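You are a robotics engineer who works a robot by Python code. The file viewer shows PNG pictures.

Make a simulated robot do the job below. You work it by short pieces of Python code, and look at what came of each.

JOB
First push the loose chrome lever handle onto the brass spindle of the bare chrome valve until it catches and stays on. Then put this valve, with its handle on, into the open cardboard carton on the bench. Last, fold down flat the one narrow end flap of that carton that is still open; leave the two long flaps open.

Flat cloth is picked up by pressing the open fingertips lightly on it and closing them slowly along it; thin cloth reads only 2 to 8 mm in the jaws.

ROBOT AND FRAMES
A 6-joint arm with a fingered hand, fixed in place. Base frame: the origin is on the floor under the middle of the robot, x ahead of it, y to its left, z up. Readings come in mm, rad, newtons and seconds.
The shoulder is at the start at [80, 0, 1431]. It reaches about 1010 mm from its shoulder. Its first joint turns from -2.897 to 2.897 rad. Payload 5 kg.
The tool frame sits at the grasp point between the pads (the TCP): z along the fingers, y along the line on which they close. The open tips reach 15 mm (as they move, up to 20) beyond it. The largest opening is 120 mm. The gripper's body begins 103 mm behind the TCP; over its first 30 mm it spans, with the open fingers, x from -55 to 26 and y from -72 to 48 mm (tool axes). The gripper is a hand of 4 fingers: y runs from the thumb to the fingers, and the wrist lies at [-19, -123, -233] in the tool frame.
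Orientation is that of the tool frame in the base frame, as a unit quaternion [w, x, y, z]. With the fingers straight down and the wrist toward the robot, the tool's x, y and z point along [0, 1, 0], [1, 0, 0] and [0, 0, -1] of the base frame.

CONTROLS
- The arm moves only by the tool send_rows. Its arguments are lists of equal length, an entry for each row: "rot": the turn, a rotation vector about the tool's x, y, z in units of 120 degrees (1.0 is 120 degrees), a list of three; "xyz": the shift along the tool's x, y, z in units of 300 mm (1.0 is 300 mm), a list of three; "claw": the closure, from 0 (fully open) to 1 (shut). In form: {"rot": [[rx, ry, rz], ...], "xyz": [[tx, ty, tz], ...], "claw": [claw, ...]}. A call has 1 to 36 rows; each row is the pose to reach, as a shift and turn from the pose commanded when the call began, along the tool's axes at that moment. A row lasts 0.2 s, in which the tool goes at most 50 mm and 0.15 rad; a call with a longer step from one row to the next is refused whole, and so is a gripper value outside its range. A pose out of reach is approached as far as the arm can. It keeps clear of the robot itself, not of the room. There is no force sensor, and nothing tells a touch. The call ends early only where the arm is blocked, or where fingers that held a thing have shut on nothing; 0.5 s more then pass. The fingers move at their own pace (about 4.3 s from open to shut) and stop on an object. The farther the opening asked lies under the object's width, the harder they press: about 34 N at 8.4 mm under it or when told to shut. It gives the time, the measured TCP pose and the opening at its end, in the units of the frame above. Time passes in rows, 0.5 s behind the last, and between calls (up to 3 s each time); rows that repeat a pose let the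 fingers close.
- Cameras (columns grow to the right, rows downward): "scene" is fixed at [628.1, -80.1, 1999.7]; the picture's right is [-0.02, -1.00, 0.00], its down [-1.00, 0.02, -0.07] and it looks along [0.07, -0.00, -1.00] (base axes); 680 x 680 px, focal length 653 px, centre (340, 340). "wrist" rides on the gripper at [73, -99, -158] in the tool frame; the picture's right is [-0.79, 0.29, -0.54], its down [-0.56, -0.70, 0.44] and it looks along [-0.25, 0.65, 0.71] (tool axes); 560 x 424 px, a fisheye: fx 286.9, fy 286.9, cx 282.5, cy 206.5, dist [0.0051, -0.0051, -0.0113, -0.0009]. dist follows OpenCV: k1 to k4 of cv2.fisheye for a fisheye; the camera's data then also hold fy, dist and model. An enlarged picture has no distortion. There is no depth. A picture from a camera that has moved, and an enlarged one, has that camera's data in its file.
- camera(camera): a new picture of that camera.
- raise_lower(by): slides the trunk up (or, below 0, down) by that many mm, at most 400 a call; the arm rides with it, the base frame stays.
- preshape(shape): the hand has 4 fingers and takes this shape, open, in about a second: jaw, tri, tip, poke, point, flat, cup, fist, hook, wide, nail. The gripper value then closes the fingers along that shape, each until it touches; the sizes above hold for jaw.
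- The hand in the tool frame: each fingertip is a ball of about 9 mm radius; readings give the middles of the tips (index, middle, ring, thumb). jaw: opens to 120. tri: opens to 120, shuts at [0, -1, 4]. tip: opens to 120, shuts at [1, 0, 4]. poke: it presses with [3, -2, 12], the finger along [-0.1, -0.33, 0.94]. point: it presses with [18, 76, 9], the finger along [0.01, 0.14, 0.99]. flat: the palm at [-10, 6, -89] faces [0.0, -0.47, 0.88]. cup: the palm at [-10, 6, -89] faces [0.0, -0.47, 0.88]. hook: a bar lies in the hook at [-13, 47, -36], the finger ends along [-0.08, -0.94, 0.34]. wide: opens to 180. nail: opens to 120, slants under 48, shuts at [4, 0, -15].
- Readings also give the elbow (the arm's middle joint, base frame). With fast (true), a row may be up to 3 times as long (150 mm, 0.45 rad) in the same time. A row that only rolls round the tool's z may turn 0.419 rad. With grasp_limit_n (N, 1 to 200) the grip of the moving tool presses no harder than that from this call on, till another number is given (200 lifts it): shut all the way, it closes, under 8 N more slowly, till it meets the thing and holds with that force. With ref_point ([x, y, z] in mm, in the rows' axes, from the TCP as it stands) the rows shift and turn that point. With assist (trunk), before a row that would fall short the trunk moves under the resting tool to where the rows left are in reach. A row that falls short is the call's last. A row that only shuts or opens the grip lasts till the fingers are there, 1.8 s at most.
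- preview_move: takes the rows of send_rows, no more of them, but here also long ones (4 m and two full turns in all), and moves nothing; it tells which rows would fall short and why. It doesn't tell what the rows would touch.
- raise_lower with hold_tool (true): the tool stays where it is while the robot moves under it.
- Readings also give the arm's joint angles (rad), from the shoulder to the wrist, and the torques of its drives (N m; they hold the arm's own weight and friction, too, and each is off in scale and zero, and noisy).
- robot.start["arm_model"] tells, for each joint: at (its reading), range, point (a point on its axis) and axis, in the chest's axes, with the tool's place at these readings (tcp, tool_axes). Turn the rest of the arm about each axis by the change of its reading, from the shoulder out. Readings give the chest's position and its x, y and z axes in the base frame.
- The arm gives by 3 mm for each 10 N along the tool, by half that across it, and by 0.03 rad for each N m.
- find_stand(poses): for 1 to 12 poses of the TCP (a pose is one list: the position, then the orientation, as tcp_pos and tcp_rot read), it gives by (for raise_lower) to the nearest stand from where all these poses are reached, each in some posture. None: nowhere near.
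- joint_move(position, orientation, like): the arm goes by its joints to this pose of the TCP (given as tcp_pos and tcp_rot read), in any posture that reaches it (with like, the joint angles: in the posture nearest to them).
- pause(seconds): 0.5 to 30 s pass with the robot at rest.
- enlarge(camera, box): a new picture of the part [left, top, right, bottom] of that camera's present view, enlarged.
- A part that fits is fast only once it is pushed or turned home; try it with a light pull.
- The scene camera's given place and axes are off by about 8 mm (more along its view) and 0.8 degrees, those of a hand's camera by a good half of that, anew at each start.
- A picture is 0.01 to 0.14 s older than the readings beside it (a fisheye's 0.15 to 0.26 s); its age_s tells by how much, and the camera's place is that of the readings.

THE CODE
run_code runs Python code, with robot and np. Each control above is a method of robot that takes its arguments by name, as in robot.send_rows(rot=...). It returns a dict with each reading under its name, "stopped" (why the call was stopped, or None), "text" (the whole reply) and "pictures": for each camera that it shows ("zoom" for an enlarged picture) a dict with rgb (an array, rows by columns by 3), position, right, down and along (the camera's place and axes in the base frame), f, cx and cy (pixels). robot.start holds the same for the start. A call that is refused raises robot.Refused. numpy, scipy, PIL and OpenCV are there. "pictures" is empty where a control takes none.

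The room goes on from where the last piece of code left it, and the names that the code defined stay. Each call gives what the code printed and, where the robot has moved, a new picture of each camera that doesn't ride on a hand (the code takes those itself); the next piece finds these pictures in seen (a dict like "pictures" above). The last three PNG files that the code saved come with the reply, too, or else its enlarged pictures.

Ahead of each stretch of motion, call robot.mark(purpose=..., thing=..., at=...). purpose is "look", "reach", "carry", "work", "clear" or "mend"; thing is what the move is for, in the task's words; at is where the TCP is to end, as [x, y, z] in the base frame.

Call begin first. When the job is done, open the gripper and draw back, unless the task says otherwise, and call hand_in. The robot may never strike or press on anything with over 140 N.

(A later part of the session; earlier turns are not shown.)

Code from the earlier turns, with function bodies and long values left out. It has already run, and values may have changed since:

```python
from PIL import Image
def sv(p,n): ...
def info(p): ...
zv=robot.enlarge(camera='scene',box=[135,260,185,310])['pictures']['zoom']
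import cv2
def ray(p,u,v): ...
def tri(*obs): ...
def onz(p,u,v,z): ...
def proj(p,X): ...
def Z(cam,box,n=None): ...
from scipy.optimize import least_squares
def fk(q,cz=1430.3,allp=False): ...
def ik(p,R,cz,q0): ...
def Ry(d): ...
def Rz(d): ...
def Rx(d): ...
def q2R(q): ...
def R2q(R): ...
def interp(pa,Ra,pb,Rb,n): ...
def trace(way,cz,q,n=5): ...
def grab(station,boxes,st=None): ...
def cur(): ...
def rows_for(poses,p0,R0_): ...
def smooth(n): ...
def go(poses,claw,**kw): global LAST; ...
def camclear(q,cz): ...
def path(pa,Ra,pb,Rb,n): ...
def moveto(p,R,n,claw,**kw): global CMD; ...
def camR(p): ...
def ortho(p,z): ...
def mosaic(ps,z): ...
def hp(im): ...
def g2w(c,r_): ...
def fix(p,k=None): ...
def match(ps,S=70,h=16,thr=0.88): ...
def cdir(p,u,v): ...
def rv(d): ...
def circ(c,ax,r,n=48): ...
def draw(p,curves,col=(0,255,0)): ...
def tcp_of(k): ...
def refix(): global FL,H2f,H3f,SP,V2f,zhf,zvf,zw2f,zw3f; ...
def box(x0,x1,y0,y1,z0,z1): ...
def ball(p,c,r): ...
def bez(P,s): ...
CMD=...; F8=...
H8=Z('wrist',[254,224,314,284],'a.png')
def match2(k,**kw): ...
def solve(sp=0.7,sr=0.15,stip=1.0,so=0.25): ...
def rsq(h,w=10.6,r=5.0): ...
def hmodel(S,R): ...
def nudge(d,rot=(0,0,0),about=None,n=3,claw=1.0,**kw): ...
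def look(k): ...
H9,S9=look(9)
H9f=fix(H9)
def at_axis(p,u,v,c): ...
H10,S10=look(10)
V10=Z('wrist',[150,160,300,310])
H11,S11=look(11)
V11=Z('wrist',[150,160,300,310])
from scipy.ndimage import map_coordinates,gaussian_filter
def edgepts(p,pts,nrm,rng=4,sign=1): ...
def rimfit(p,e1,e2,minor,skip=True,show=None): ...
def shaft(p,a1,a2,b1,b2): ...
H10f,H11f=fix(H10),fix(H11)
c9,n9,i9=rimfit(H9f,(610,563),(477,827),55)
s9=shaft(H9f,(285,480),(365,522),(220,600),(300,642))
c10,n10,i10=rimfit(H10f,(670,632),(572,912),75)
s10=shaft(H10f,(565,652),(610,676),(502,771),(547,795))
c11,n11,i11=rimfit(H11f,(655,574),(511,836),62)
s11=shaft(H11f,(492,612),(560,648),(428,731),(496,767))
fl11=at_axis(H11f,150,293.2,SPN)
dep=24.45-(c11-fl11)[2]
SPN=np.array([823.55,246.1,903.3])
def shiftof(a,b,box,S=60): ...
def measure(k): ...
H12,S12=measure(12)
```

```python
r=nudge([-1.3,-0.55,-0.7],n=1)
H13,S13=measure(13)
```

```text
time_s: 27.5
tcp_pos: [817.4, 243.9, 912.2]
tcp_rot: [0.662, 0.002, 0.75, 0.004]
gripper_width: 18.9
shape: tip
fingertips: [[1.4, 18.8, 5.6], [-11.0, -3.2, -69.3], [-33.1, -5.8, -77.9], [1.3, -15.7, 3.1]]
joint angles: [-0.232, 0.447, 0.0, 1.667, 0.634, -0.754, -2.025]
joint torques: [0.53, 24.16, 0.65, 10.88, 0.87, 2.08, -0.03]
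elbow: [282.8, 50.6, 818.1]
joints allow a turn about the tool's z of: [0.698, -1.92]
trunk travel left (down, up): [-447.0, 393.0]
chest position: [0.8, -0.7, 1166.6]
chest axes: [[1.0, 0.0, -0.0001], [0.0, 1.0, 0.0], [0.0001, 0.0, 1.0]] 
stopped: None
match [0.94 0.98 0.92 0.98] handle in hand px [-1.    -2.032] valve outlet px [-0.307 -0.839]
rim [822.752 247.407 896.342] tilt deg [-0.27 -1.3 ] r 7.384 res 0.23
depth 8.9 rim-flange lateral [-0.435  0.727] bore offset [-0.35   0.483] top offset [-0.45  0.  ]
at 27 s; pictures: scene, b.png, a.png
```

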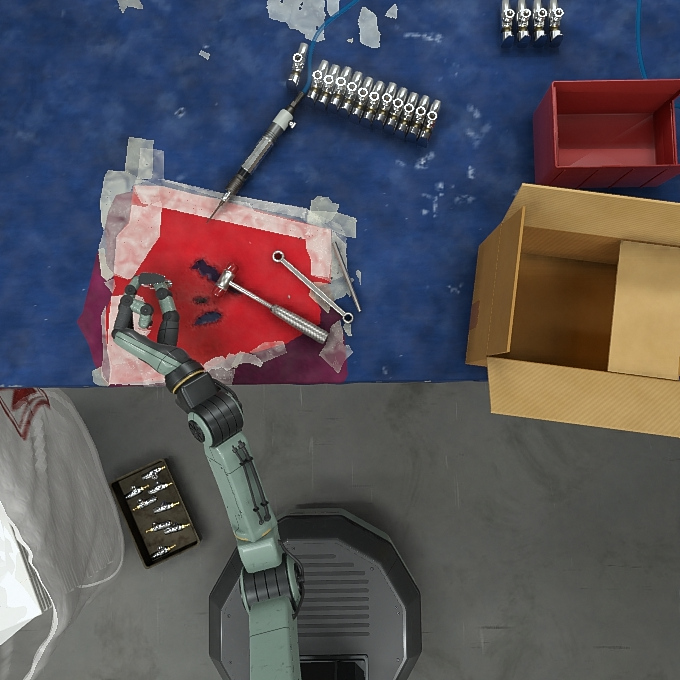

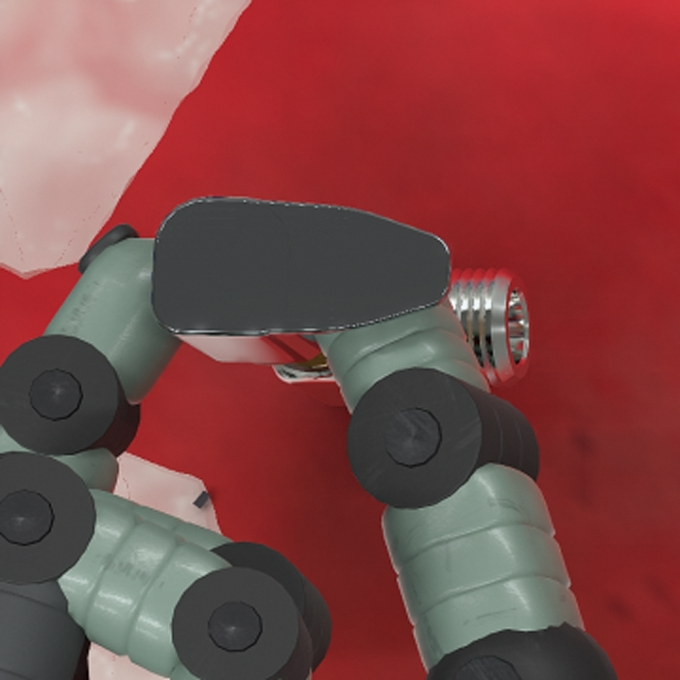

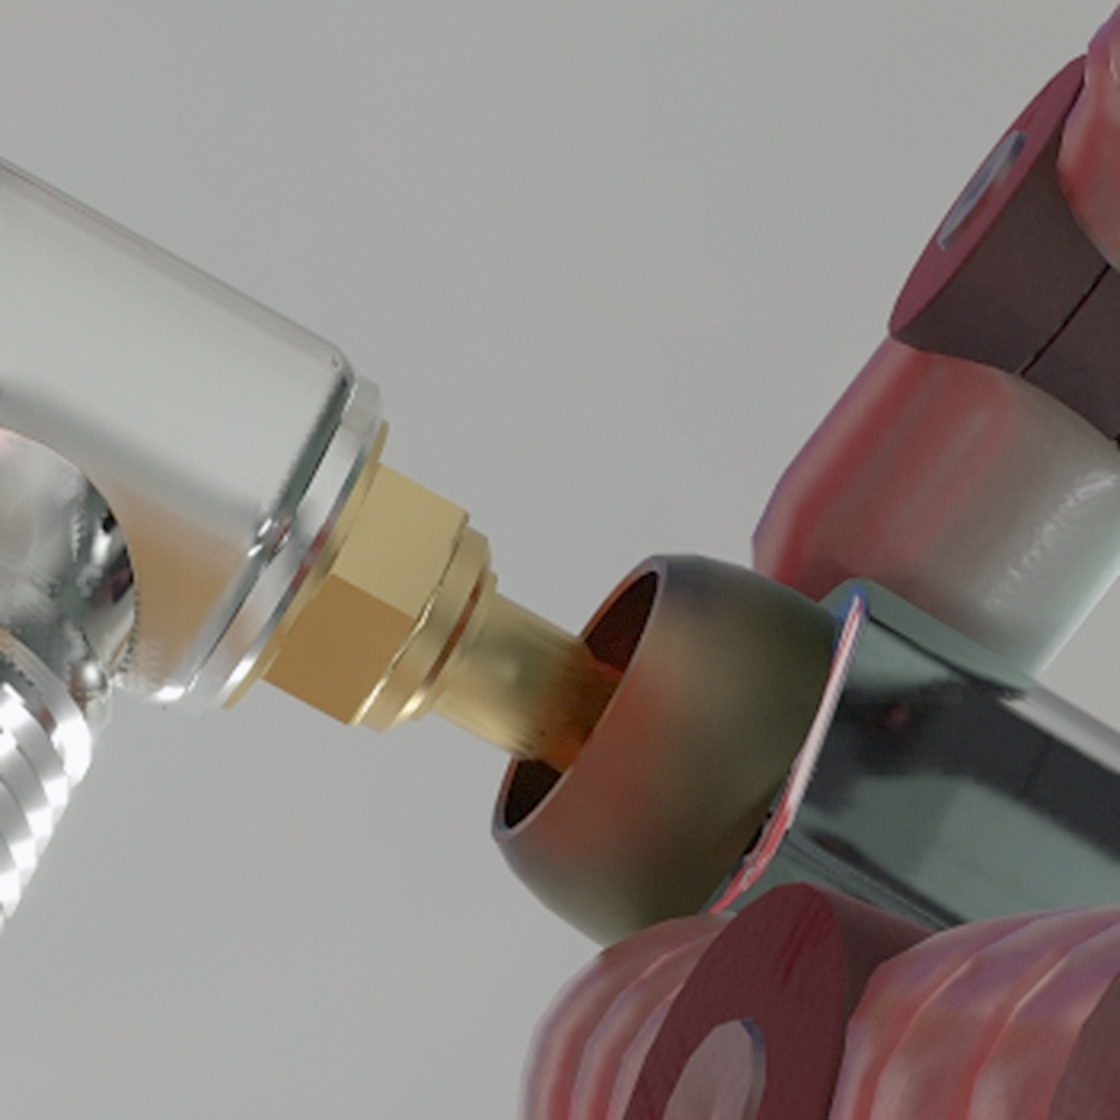

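```python
robot.mark(purpose='work',thing='push the handle onto the brass spindle',at=[818,244,897])
r=nudge([0.3,-0.45,-3.2],n=2)
H14,S14=measure(14)
```

```text
time_s: 28.0
tcp_pos: [816.1, 243.6, 910.0]
tcp_rot: [0.662, 0.003, 0.749, 0.004]
gripper_width: 18.7
shape: tip
fingertips: [[1.4, 18.8, 5.6], [-11.0, -3.2, -69.3], [-33.1, -5.8, -77.9], [0.0, -15.7, 3.5]]
joint angles: [-0.23, 0.445, 0.0, 1.663, 0.642, -0.749, -2.032]
joint torques: [0.82, 22.58, 0.78, 9.82, 0.75, 1.69, -0.04]
elbow: [282.3, 45.9, 814.9]
joints allow a turn about the tool's z of: [0.698, -1.92]
trunk travel left (down, up): [-447.0, 393.0]
chest position: [0.6, -0.8, 1166.6]
chest axes: [[1.0, 0.0, 0.0001], [0.0, 1.0, 0.0], [-0.0001, 0.0, 1.0]] 
stopped: None
match [0.91 0.94 0.77 0.98] handle in hand px [-0.631  1.401] valve outlet px [ 0.784 -0.835]
rim [824.021 245.391 894.332] tilt deg [-0.744  0.493] r 7.531 res 0.19
depth 9.46 rim-flange lateral [-0.117  0.226] bore offset [-1.274  0.217] top offset [-1.55  0.4 ]
at 28 s; pictures: scene, b.png, a.png
```

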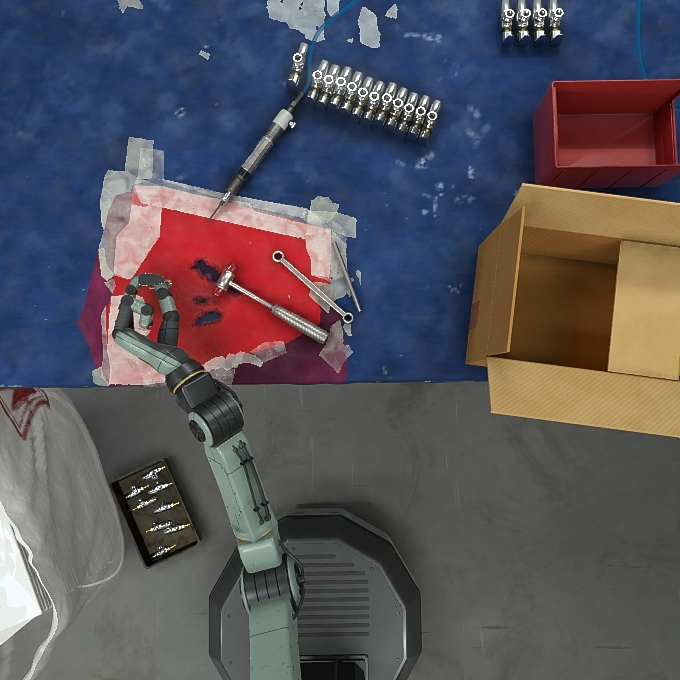

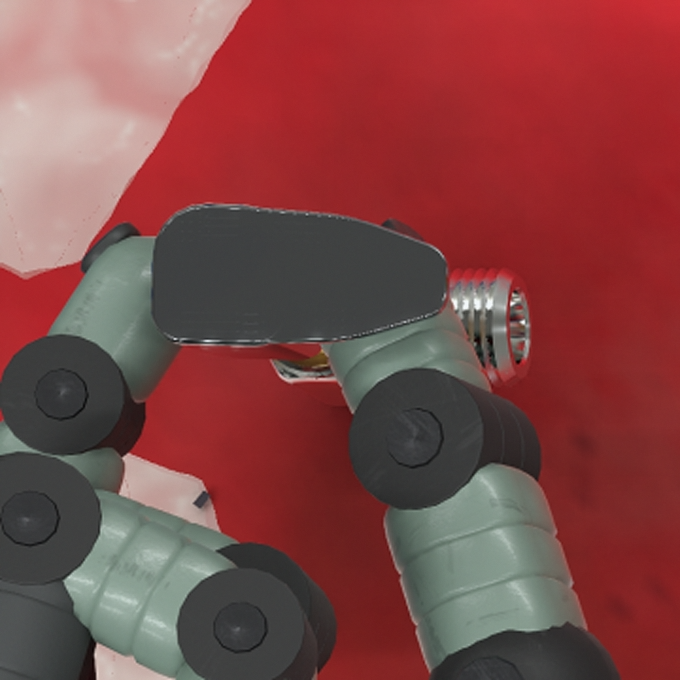

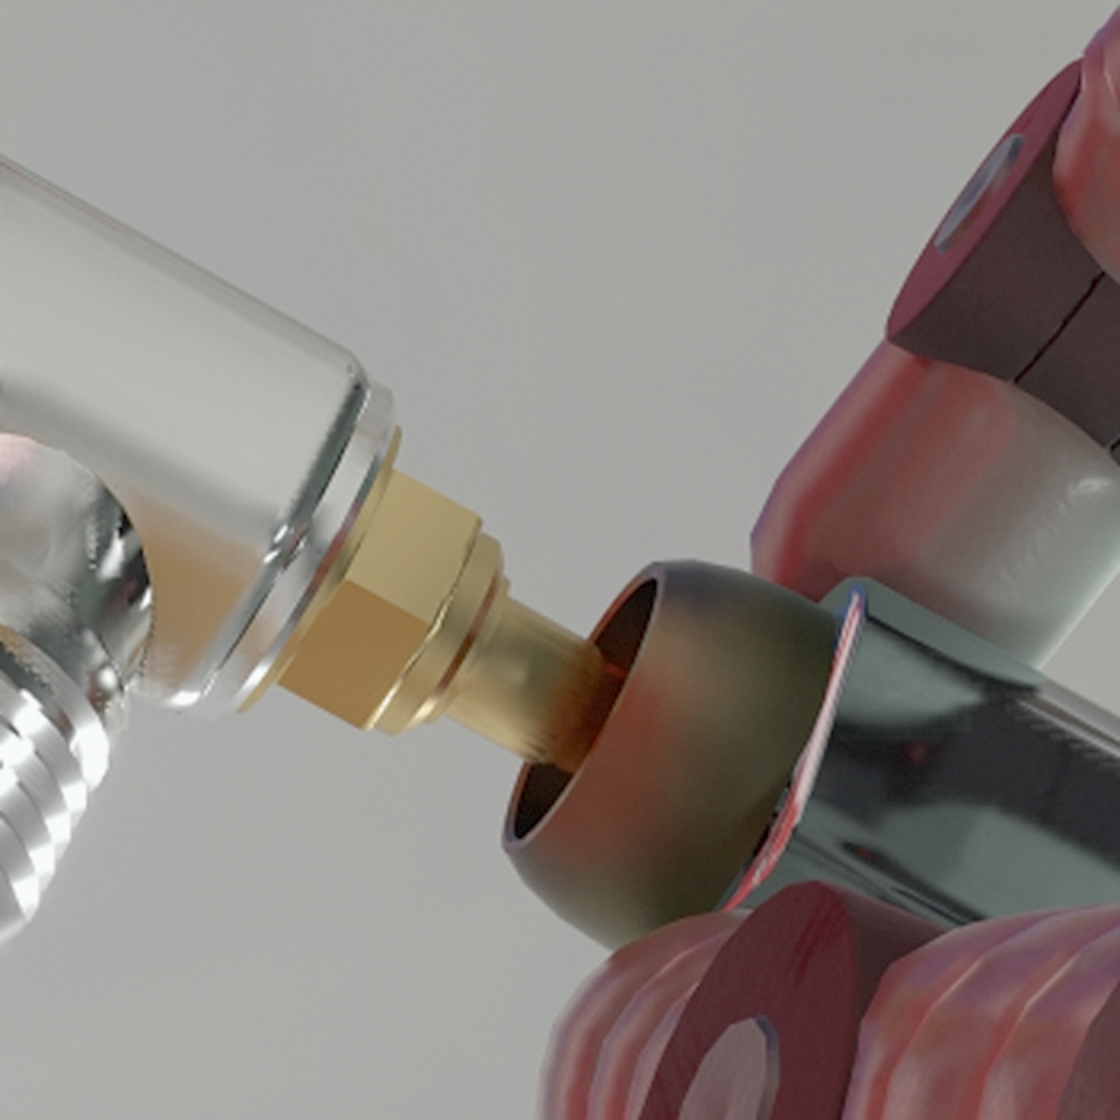

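```python
H14b=Z('wrist',[254,224,314,284]);F14=Z('wrist',[190,180,320,310])
g=lambda p:(255*(np.asarray(p['rgb'])/255)**0.6).astype('uint8')
Image.fromarray(np.vstack([np.hstack([g(H8),g(H14b)]),np.hstack([g(F8),g(F14)])])).save('a.png')
Image.fromarray(np.hstack([cv2.resize(g(s)[180:420,130:370],(720,720),interpolation=cv2.INTER_CUBIC) for s in (S13,S14)])).save('b.png')
for nm,a,b,box in (('rim',H8,H14b,(95,160,190,330)),('hub low corner',H8,H14b,(262,172,300,215)),('hub top corner',H8,H14b,(435,255,472,325)),('lever',F8,F14,(408,505,452,532)),('flange',F8,F14,(85,90,160,200))):
    print(nm,shiftof(a,b,box,220 if nm=='flange' else 50))
for s in (S9,S10,S11,S12,S13,S14):
    print(shiftof(S11,s,(490,262,540,392),30),shiftof(S11,s,(270,366,325,392),10),shiftof(S11,s,(150,10,260,150),10))
```

```text
rim (array([21.599,  6.617], dtype=float32), 0.8264113664627075)
hub low corner (array([19.766,  9.677], dtype=float32), 0.8348774313926697)
hub top corner (array([17.923, 10.024], dtype=float32), 0.9449959397315979)
lever (array([10.418,  2.402], dtype=float32), 0.9085252285003662)
flange (array([152.013, 101.2  ], dtype=float32), 0.5620334148406982)
(array([-0.127,  0.032], dtype=float32), 0.9940231442451477) (array([-0.137, -0.002], dtype=float32), 0.8833376169204712) (array([0.001, 0.003], dtype=float32), 0.9997314810752869)
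(array([4.449, 0.023], dtype=float32), 0.9498645663261414) (array([ 4.788, -0.081], dtype=float32), 0.9253892302513123) (array([0.006, 0.005], dtype=float32), 0.9997056126594543)
(array([-0.004, -0.   ], dtype=float32), 1.0) (array([-0.007,  0.002], dtype=float32), 1.0) (array([-0.001, -0.   ], dtype=float32), 0.9999996423721313)
(array([ 0.004, -0.022], dtype=float32), 0.9947071075439453) (array([-0.019,  0.034], dtype=float32), 0.9651625156402588) (array([0.003, 0.004], dtype=float32), 0.9997285008430481)
(array([-0.307, -0.839], dtype=float32), 0.9839669466018677) (array([-0.463, -0.906], dtype=float32), 0.9342930316925049) (array([0.006, 0.008], dtype=float32), 0.9997090697288513)
(array([ 0.784, -0.835], dtype=float32), 0.9815987348556519) (array([ 0.896, -1.042], dtype=float32), 0.9183558225631714) (array([0.01 , 0.012], dtype=float32), 0.9996931552886963)
at 28 s; pictures: a.png, b.png
```

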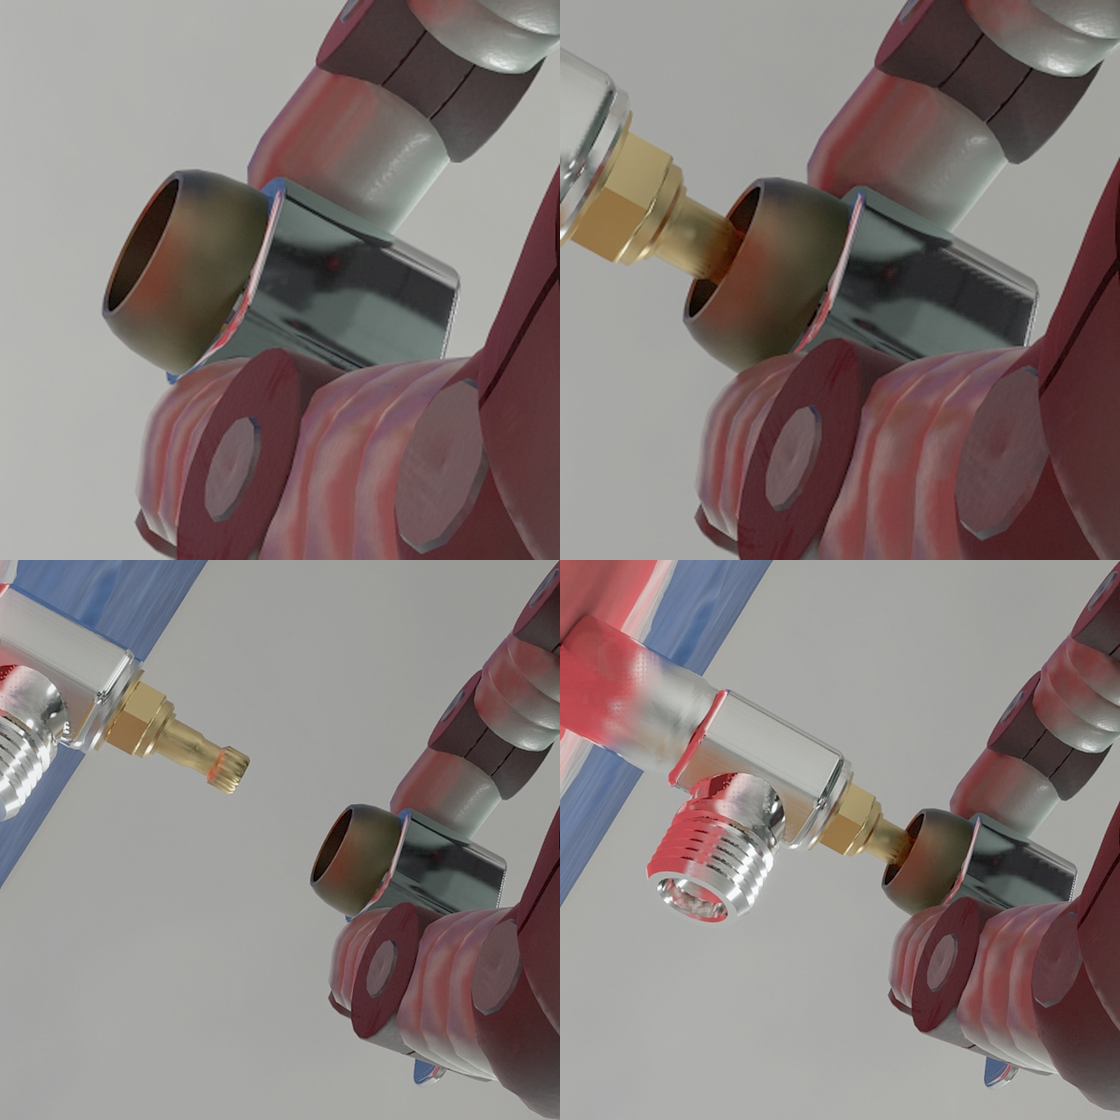

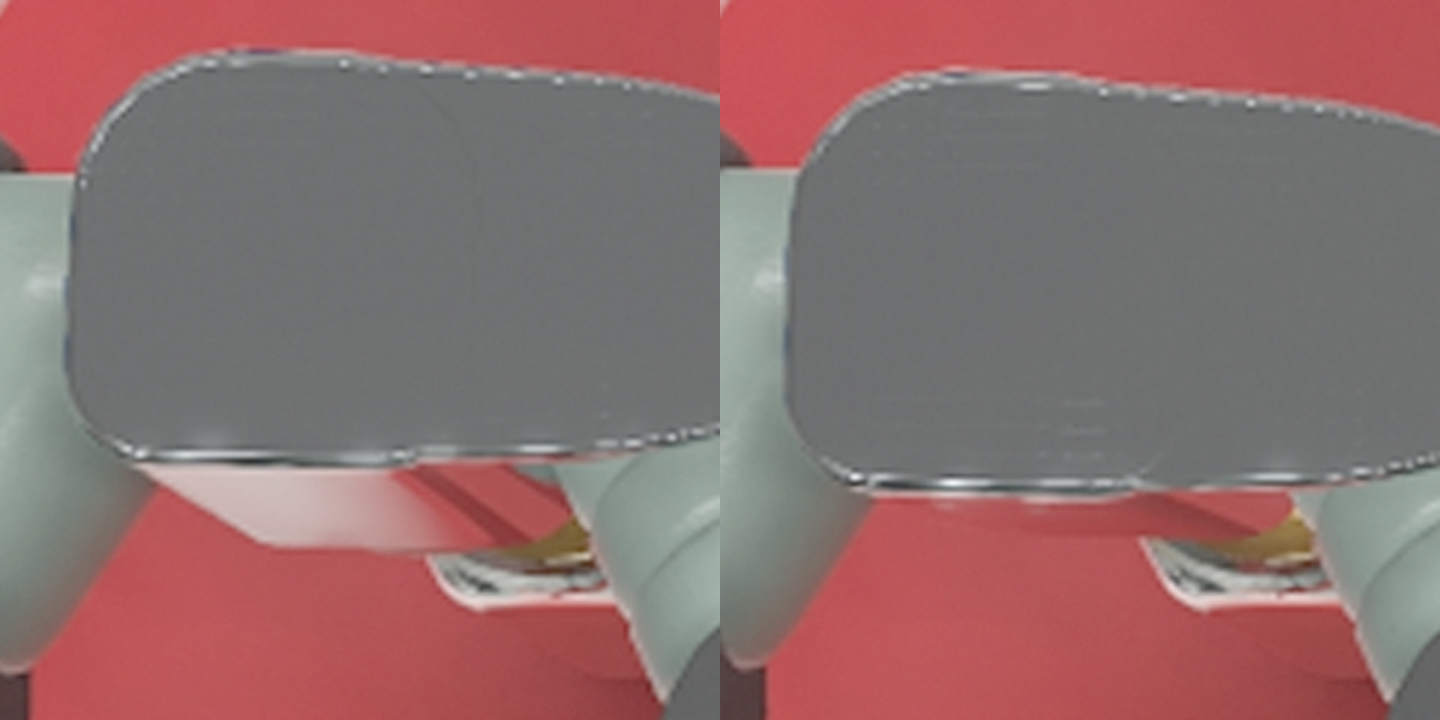

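```python
r=robot.pause(seconds=0.5);LAST=r;print(r['text'])
H15,S15=measure(15)
Image.fromarray(np.hstack([cv2.resize(g(s)[180:420,130:370],(720,720),interpolation=cv2.INTER_CUBIC) for s in (S14,S15)])).save('c.png')
```

```text
time_s: 28.5
tcp_pos: [815.7, 242.2, 909.9]
tcp_rot: [0.662, 0.002, 0.749, 0.003]
gripper_width: 18.7
shape: tip
fingertips: [[1.4, 18.8, 5.6], [-11.0, -3.2, -69.3], [-33.1, -5.8, -77.9], [0.0, -15.7, 3.5]]
joint angles: [-0.23, 0.445, 0.0, 1.662, 0.642, -0.749, -2.033]
joint torques: [0.93, 22.01, 0.54, 9.9, 0.75, 1.53, 0.03]
elbow: [285.8, 47.7, 818.8]
trunk travel left (down, up): [-447.0, 393.0]
chest position: [0.5, -0.8, 1166.6]
chest axes: [[1.0, 0.0, 0.0002], [0.0, 1.0, 0.0], [-0.0002, 0.0, 1.0]]
match [0.85 0.81 0.73 0.96] handle in hand px [-6.653  8.447] valve outlet px [ 3.242 -1.829]
rim [824.5   244.509 893.955] tilt deg [-2.29   0.695] r 7.494 res 1.01
depth 10.69 rim-flange lateral [ 0.416 -0.742] bore offset [-1.499  0.042] top offset [-2.35  0.3 ]
at 29 s; pictures: scene, b.png, a.png, c.png
```

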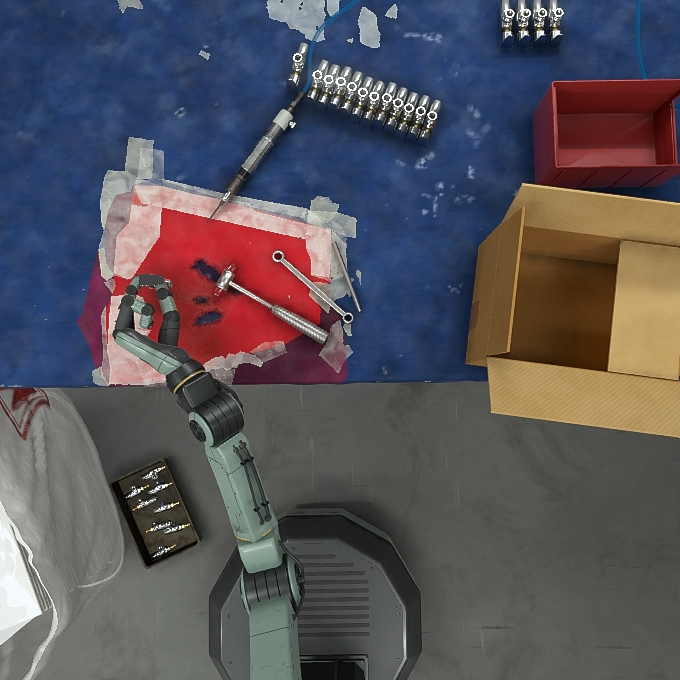

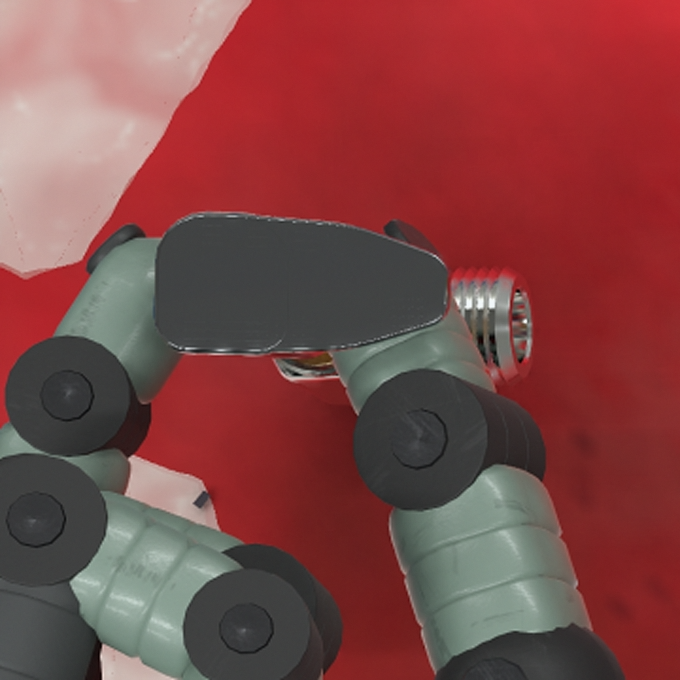

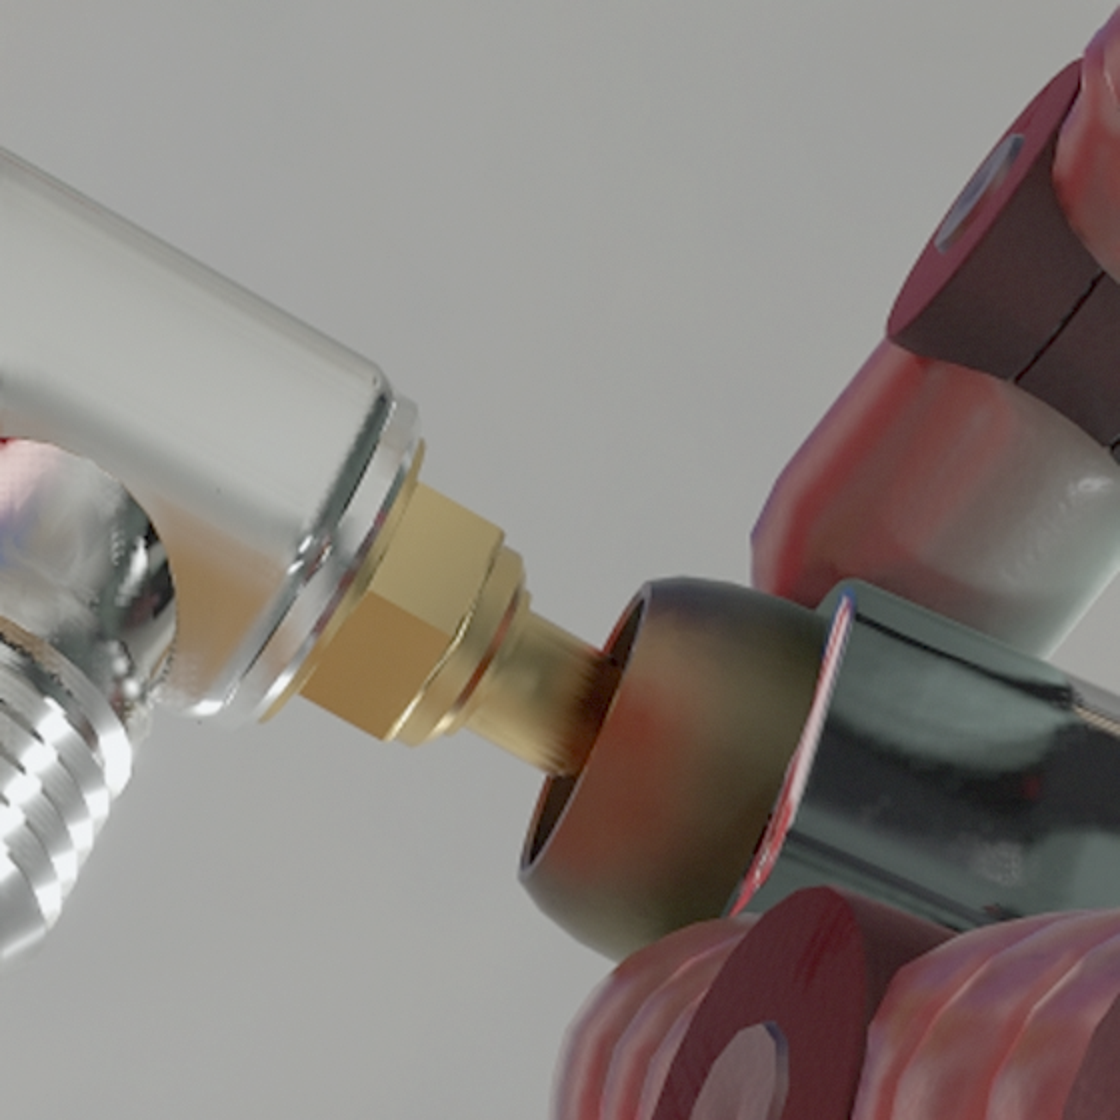

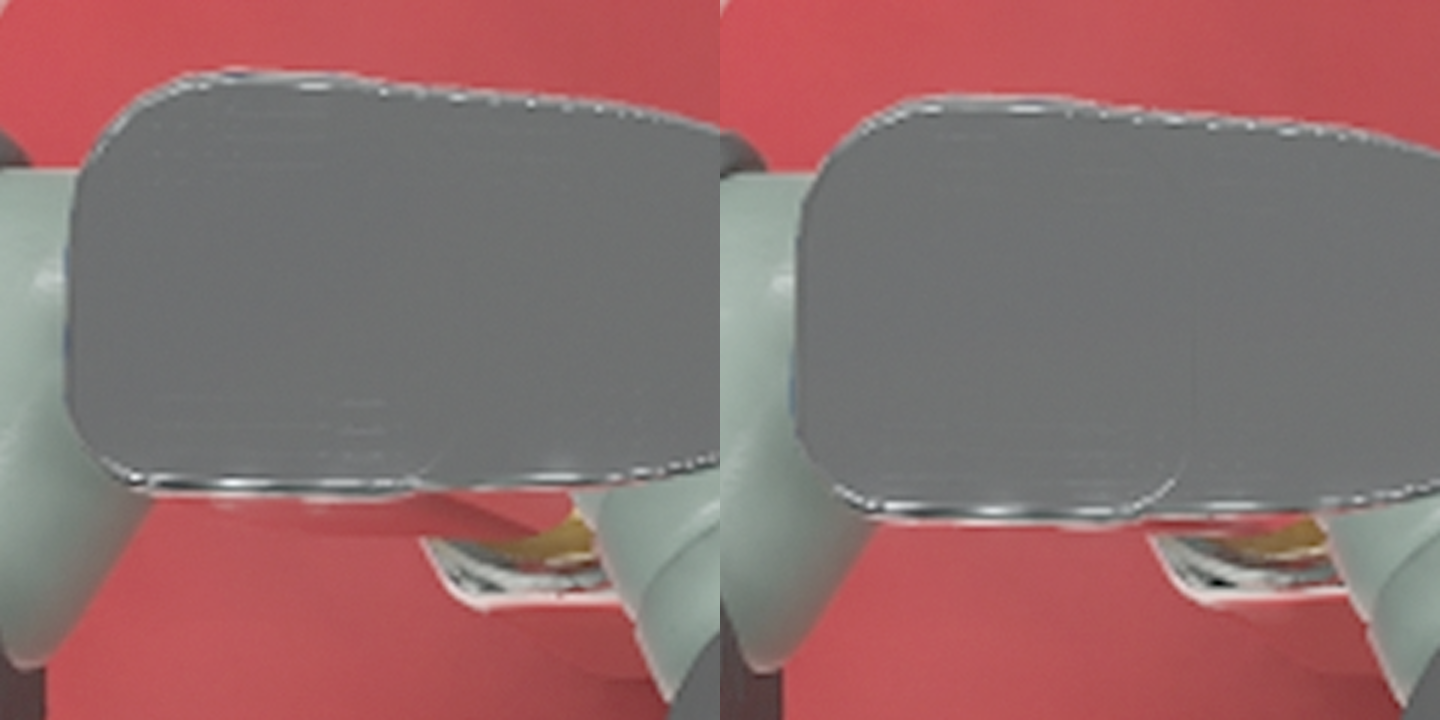

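```python
def step(d,rot=(0,0,0),about=None,n=2,hold=2,claw=1.0,**kw):
    global CMD
    dR=rv(np.array(rot,float));p=CMD[0].copy()
    if about is not None: p=np.array(about)+dR@(p-np.array(about))
    ps=path(CMD[0],CMD[1],p+np.array(d,float),dR@CMD[1],n);ps+=[ps[-1]]*hold
    r=go(ps,claw,frm=CMD,**kw);CMD=ps[-1];return r
def look2(k,prev):
    H,S=look(k)
    Image.fromarray(np.hstack([cv2.resize(g(s)[180:420,130:370],(720,720),interpolation=cv2.INTER_CUBIC) for s in (prev,S)])).save('c.png')
    d,m=shiftof(S11,S,(490,262,540,392),30);print('outlet px',d,'spindle top shift',np.array([-d[1],-d[0]])*0.155*79/42)
    return H,S
robot.mark(purpose='mend',thing='handle on the brass spindle',at=[817,243,911])
r=step([0.2,-0.5,2.2])
H16,S16=look2(16,S15)
```

```text
time_s: 29.6
tcp_pos: [817.3, 243.1, 910.5]
tcp_rot: [0.661, 0.003, 0.75, 0.003]
gripper_width: 18.7
shape: tip
fingertips: [[1.4, 18.8, 5.6], [-11.0, -3.2, -69.3], [-33.1, -5.8, -77.9], [1.1, -16.1, 2.8]]
joint angles: [-0.23, 0.445, 0.0, 1.665, 0.637, -0.752, -2.028]
joint torques: [0.64, 25.17, 0.5, 11.44, 0.8, 1.91, 0.08]
elbow: [288.0, 47.7, 815.7]
joints allow a turn about the tool's z of: [0.698, -1.92]
trunk travel left (down, up): [-447.0, 393.0]
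chest position: [0.8, -0.7, 1166.6]
chest axes: [[1.0, 0.0, -0.0001], [0.0, 1.0, -0.0001], [0.0001, 0.0001, 1.0]] 
stopped: None
outlet px [0.366 0.245] spindle top shift [-0.071 -0.107]
at 30 s; pictures: scene, b.png, a.png, c.png
```

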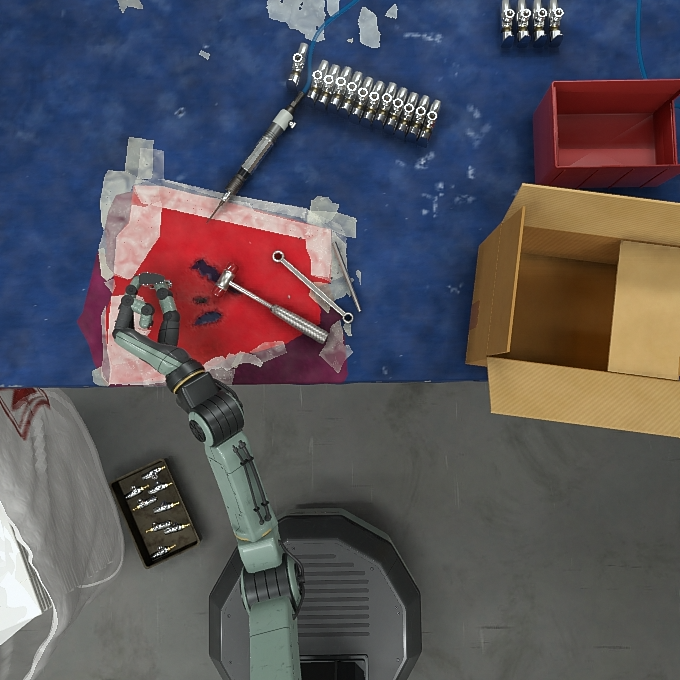

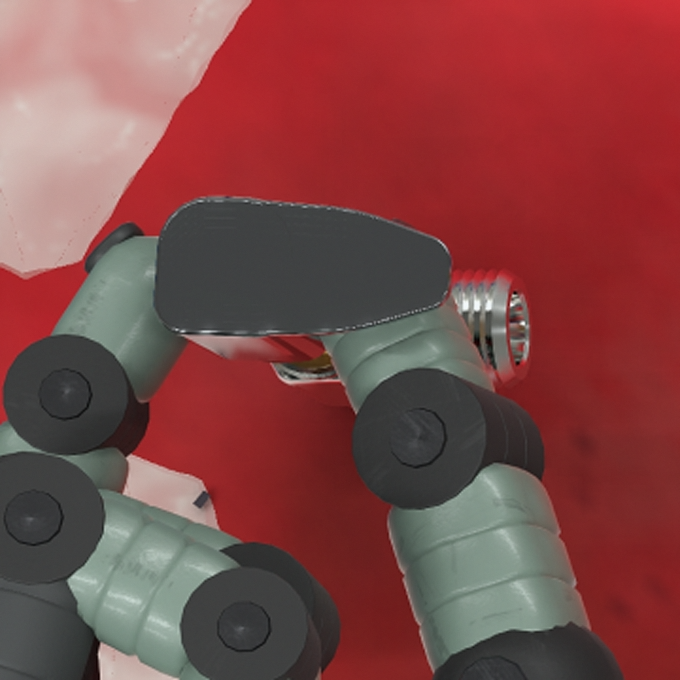

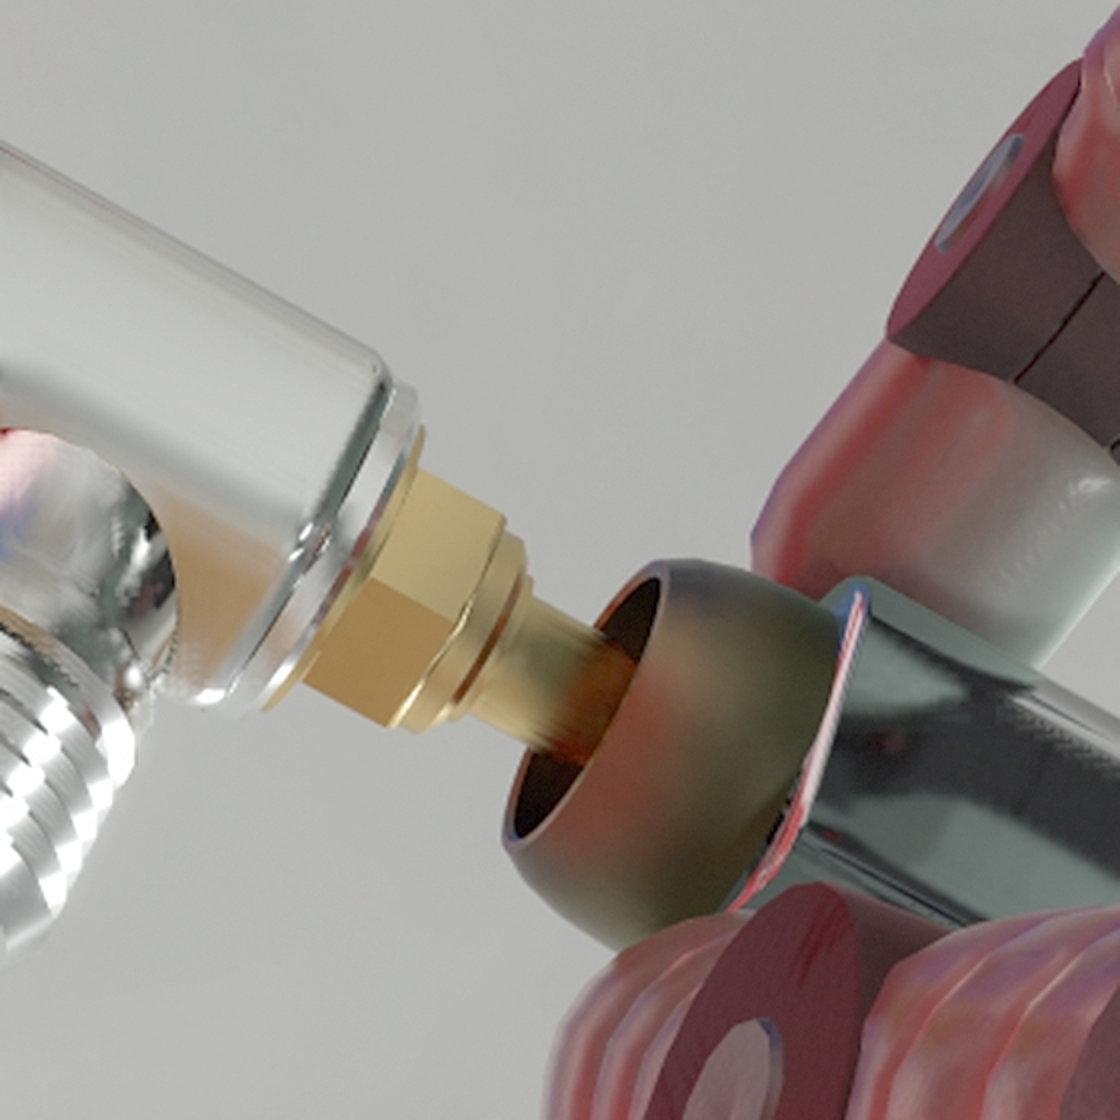

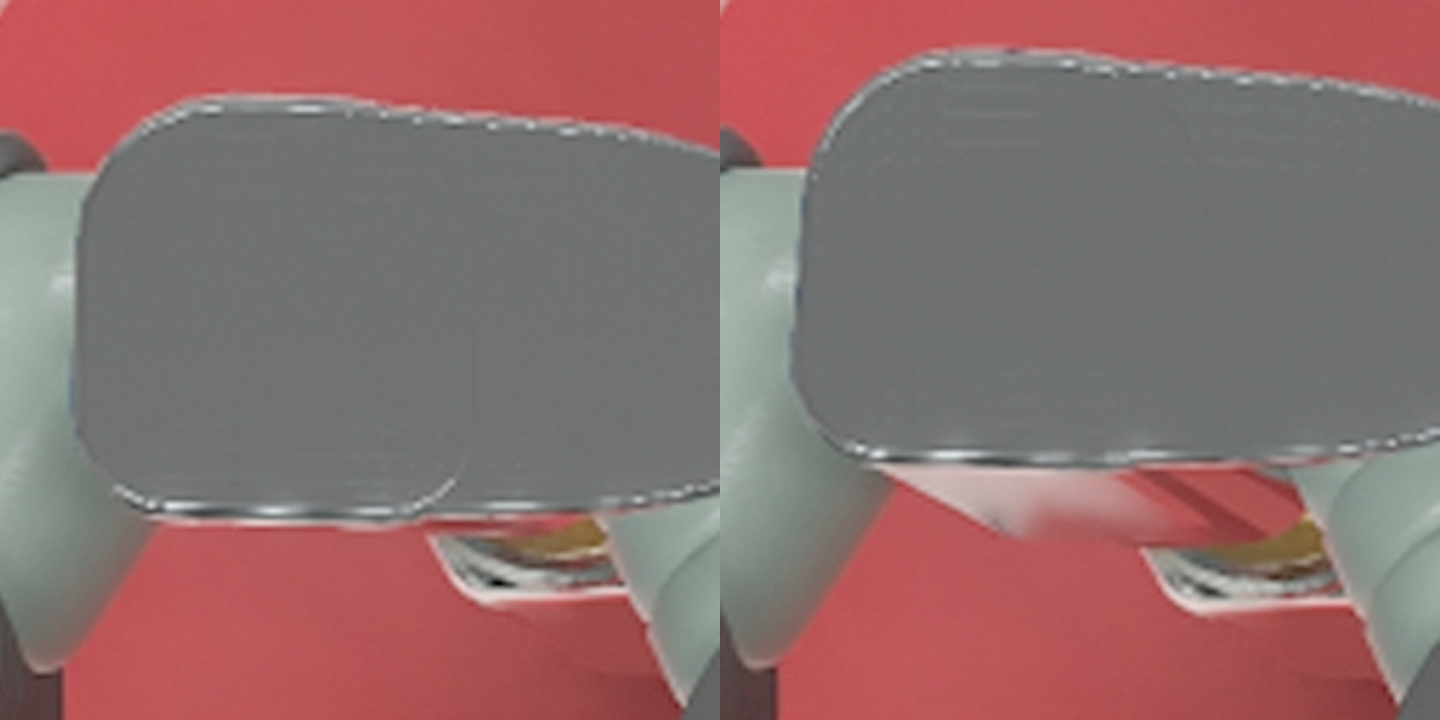

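```python
robot.mark(purpose='work',thing='push the handle onto the brass spindle',at=[817,243,897])
r=step([0,0,-4],n=3)
H17,S17=look2(17,S16)
```

```text
time_s: 30.7
tcp_pos: [816.7, 242.3, 906.3]
tcp_rot: [0.661, 0.003, 0.75, 0.003]
gripper_width: 18.8
shape: tip
fingertips: [[1.4, 18.8, 5.6], [-10.9, -2.1, -69.1], [-33.1, -5.8, -77.9], [0.7, -16.2, 3.2]]
joint angles: [-0.229, 0.443, 0.0, 1.658, 0.646, -0.745, -2.039]
joint torques: [0.73, 24.27, 0.68, 11.26, 0.85, 1.93, 0.01]
elbow: [285.9, 47.5, 817.9]
joints allow a turn about the tool's z of: [0.698, -1.92]
trunk travel left (down, up): [-447.0, 393.0]
chest position: [0.8, -0.7, 1166.6]
chest axes: [[1.0, 0.0, -0.0001], [0.0, 1.0, -0.0001], [0.0001, 0.0001, 1.0]] 
stopped: None
outlet px [4.056 0.08 ] spindle top shift [-0.023 -1.182]
at 31 s; pictures: scene, b.png, a.png, c.png
```

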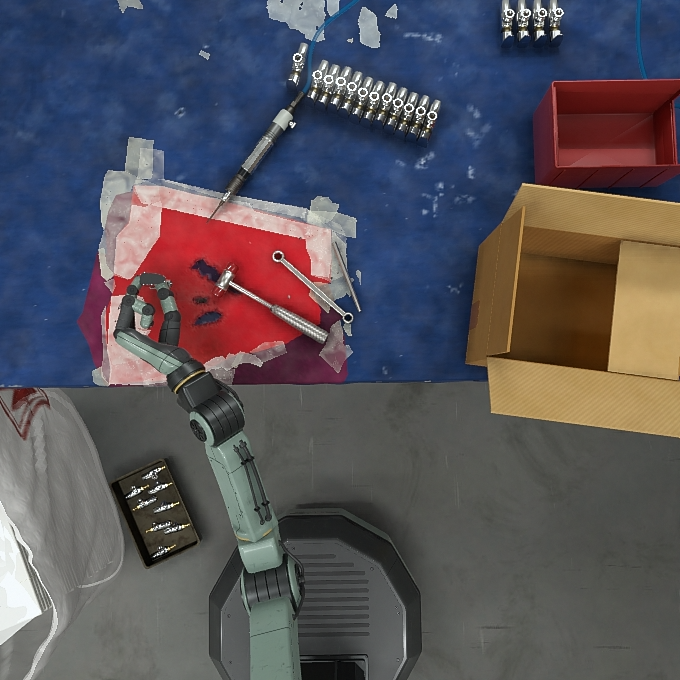

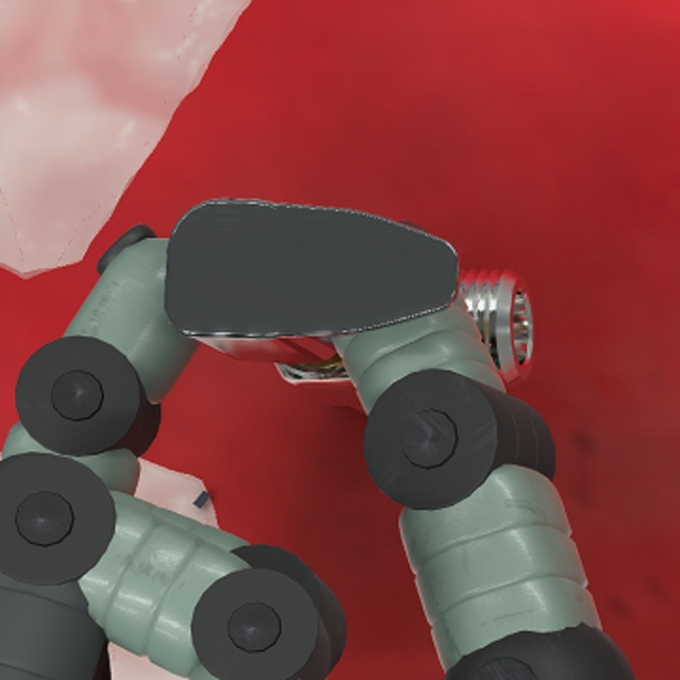

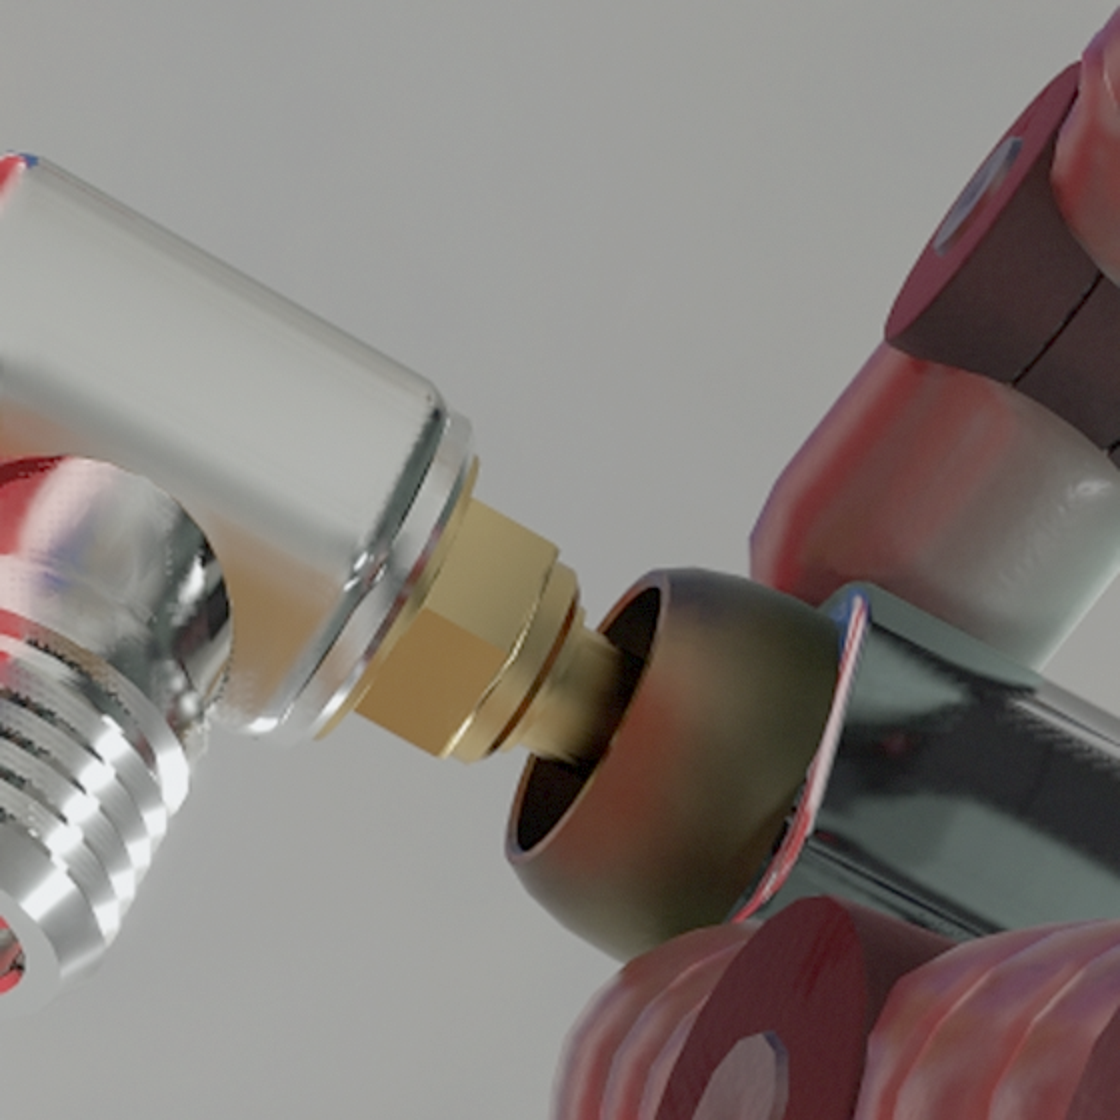

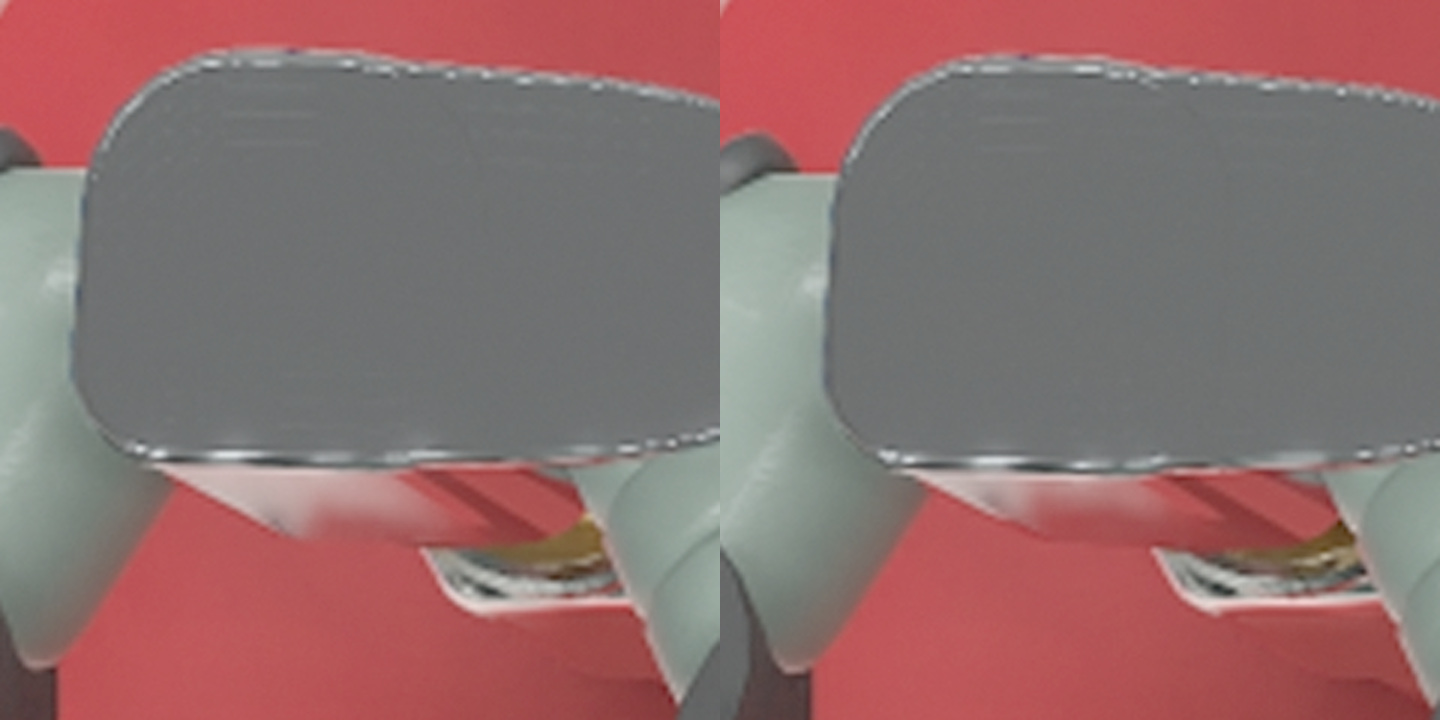

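```python
r=step([-0.1,1.0,-9],n=5)
H18,S18=look2(18,S17)
```

```text
time_s: 32.2
tcp_pos: [816.7, 243.9, 898.6]
tcp_rot: [0.662, 0.002, 0.75, 0.003]
gripper_width: 18.8
shape: tip
fingertips: [[1.4, 18.8, 5.6], [-10.9, -2.1, -69.1], [-33.1, -5.8, -77.9], [-1.0, -16.2, 3.5]]
joint angles: [-0.232, 0.435, 0.0, 1.644, 0.658, -0.724, -2.056]
joint torques: [0.95, 21.56, 0.39, 9.85, 0.63, 1.31, 0.15]
elbow: [277.6, 46.6, 815.5]
joints allow a turn about the tool's z of: [0.524, -1.92]
trunk travel left (down, up): [-447.0, 393.0]
chest position: [0.5, -0.8, 1166.6]
chest axes: [[1.0, 0.0, 0.0002], [0.0, 1.0, 0.0], [-0.0002, 0.0, 1.0]] 
stopped: None
outlet px [0.108 0.447] spindle top shift [-0.13  -0.032]
at 32 s; pictures: scene, b.png, a.png, c.png
```

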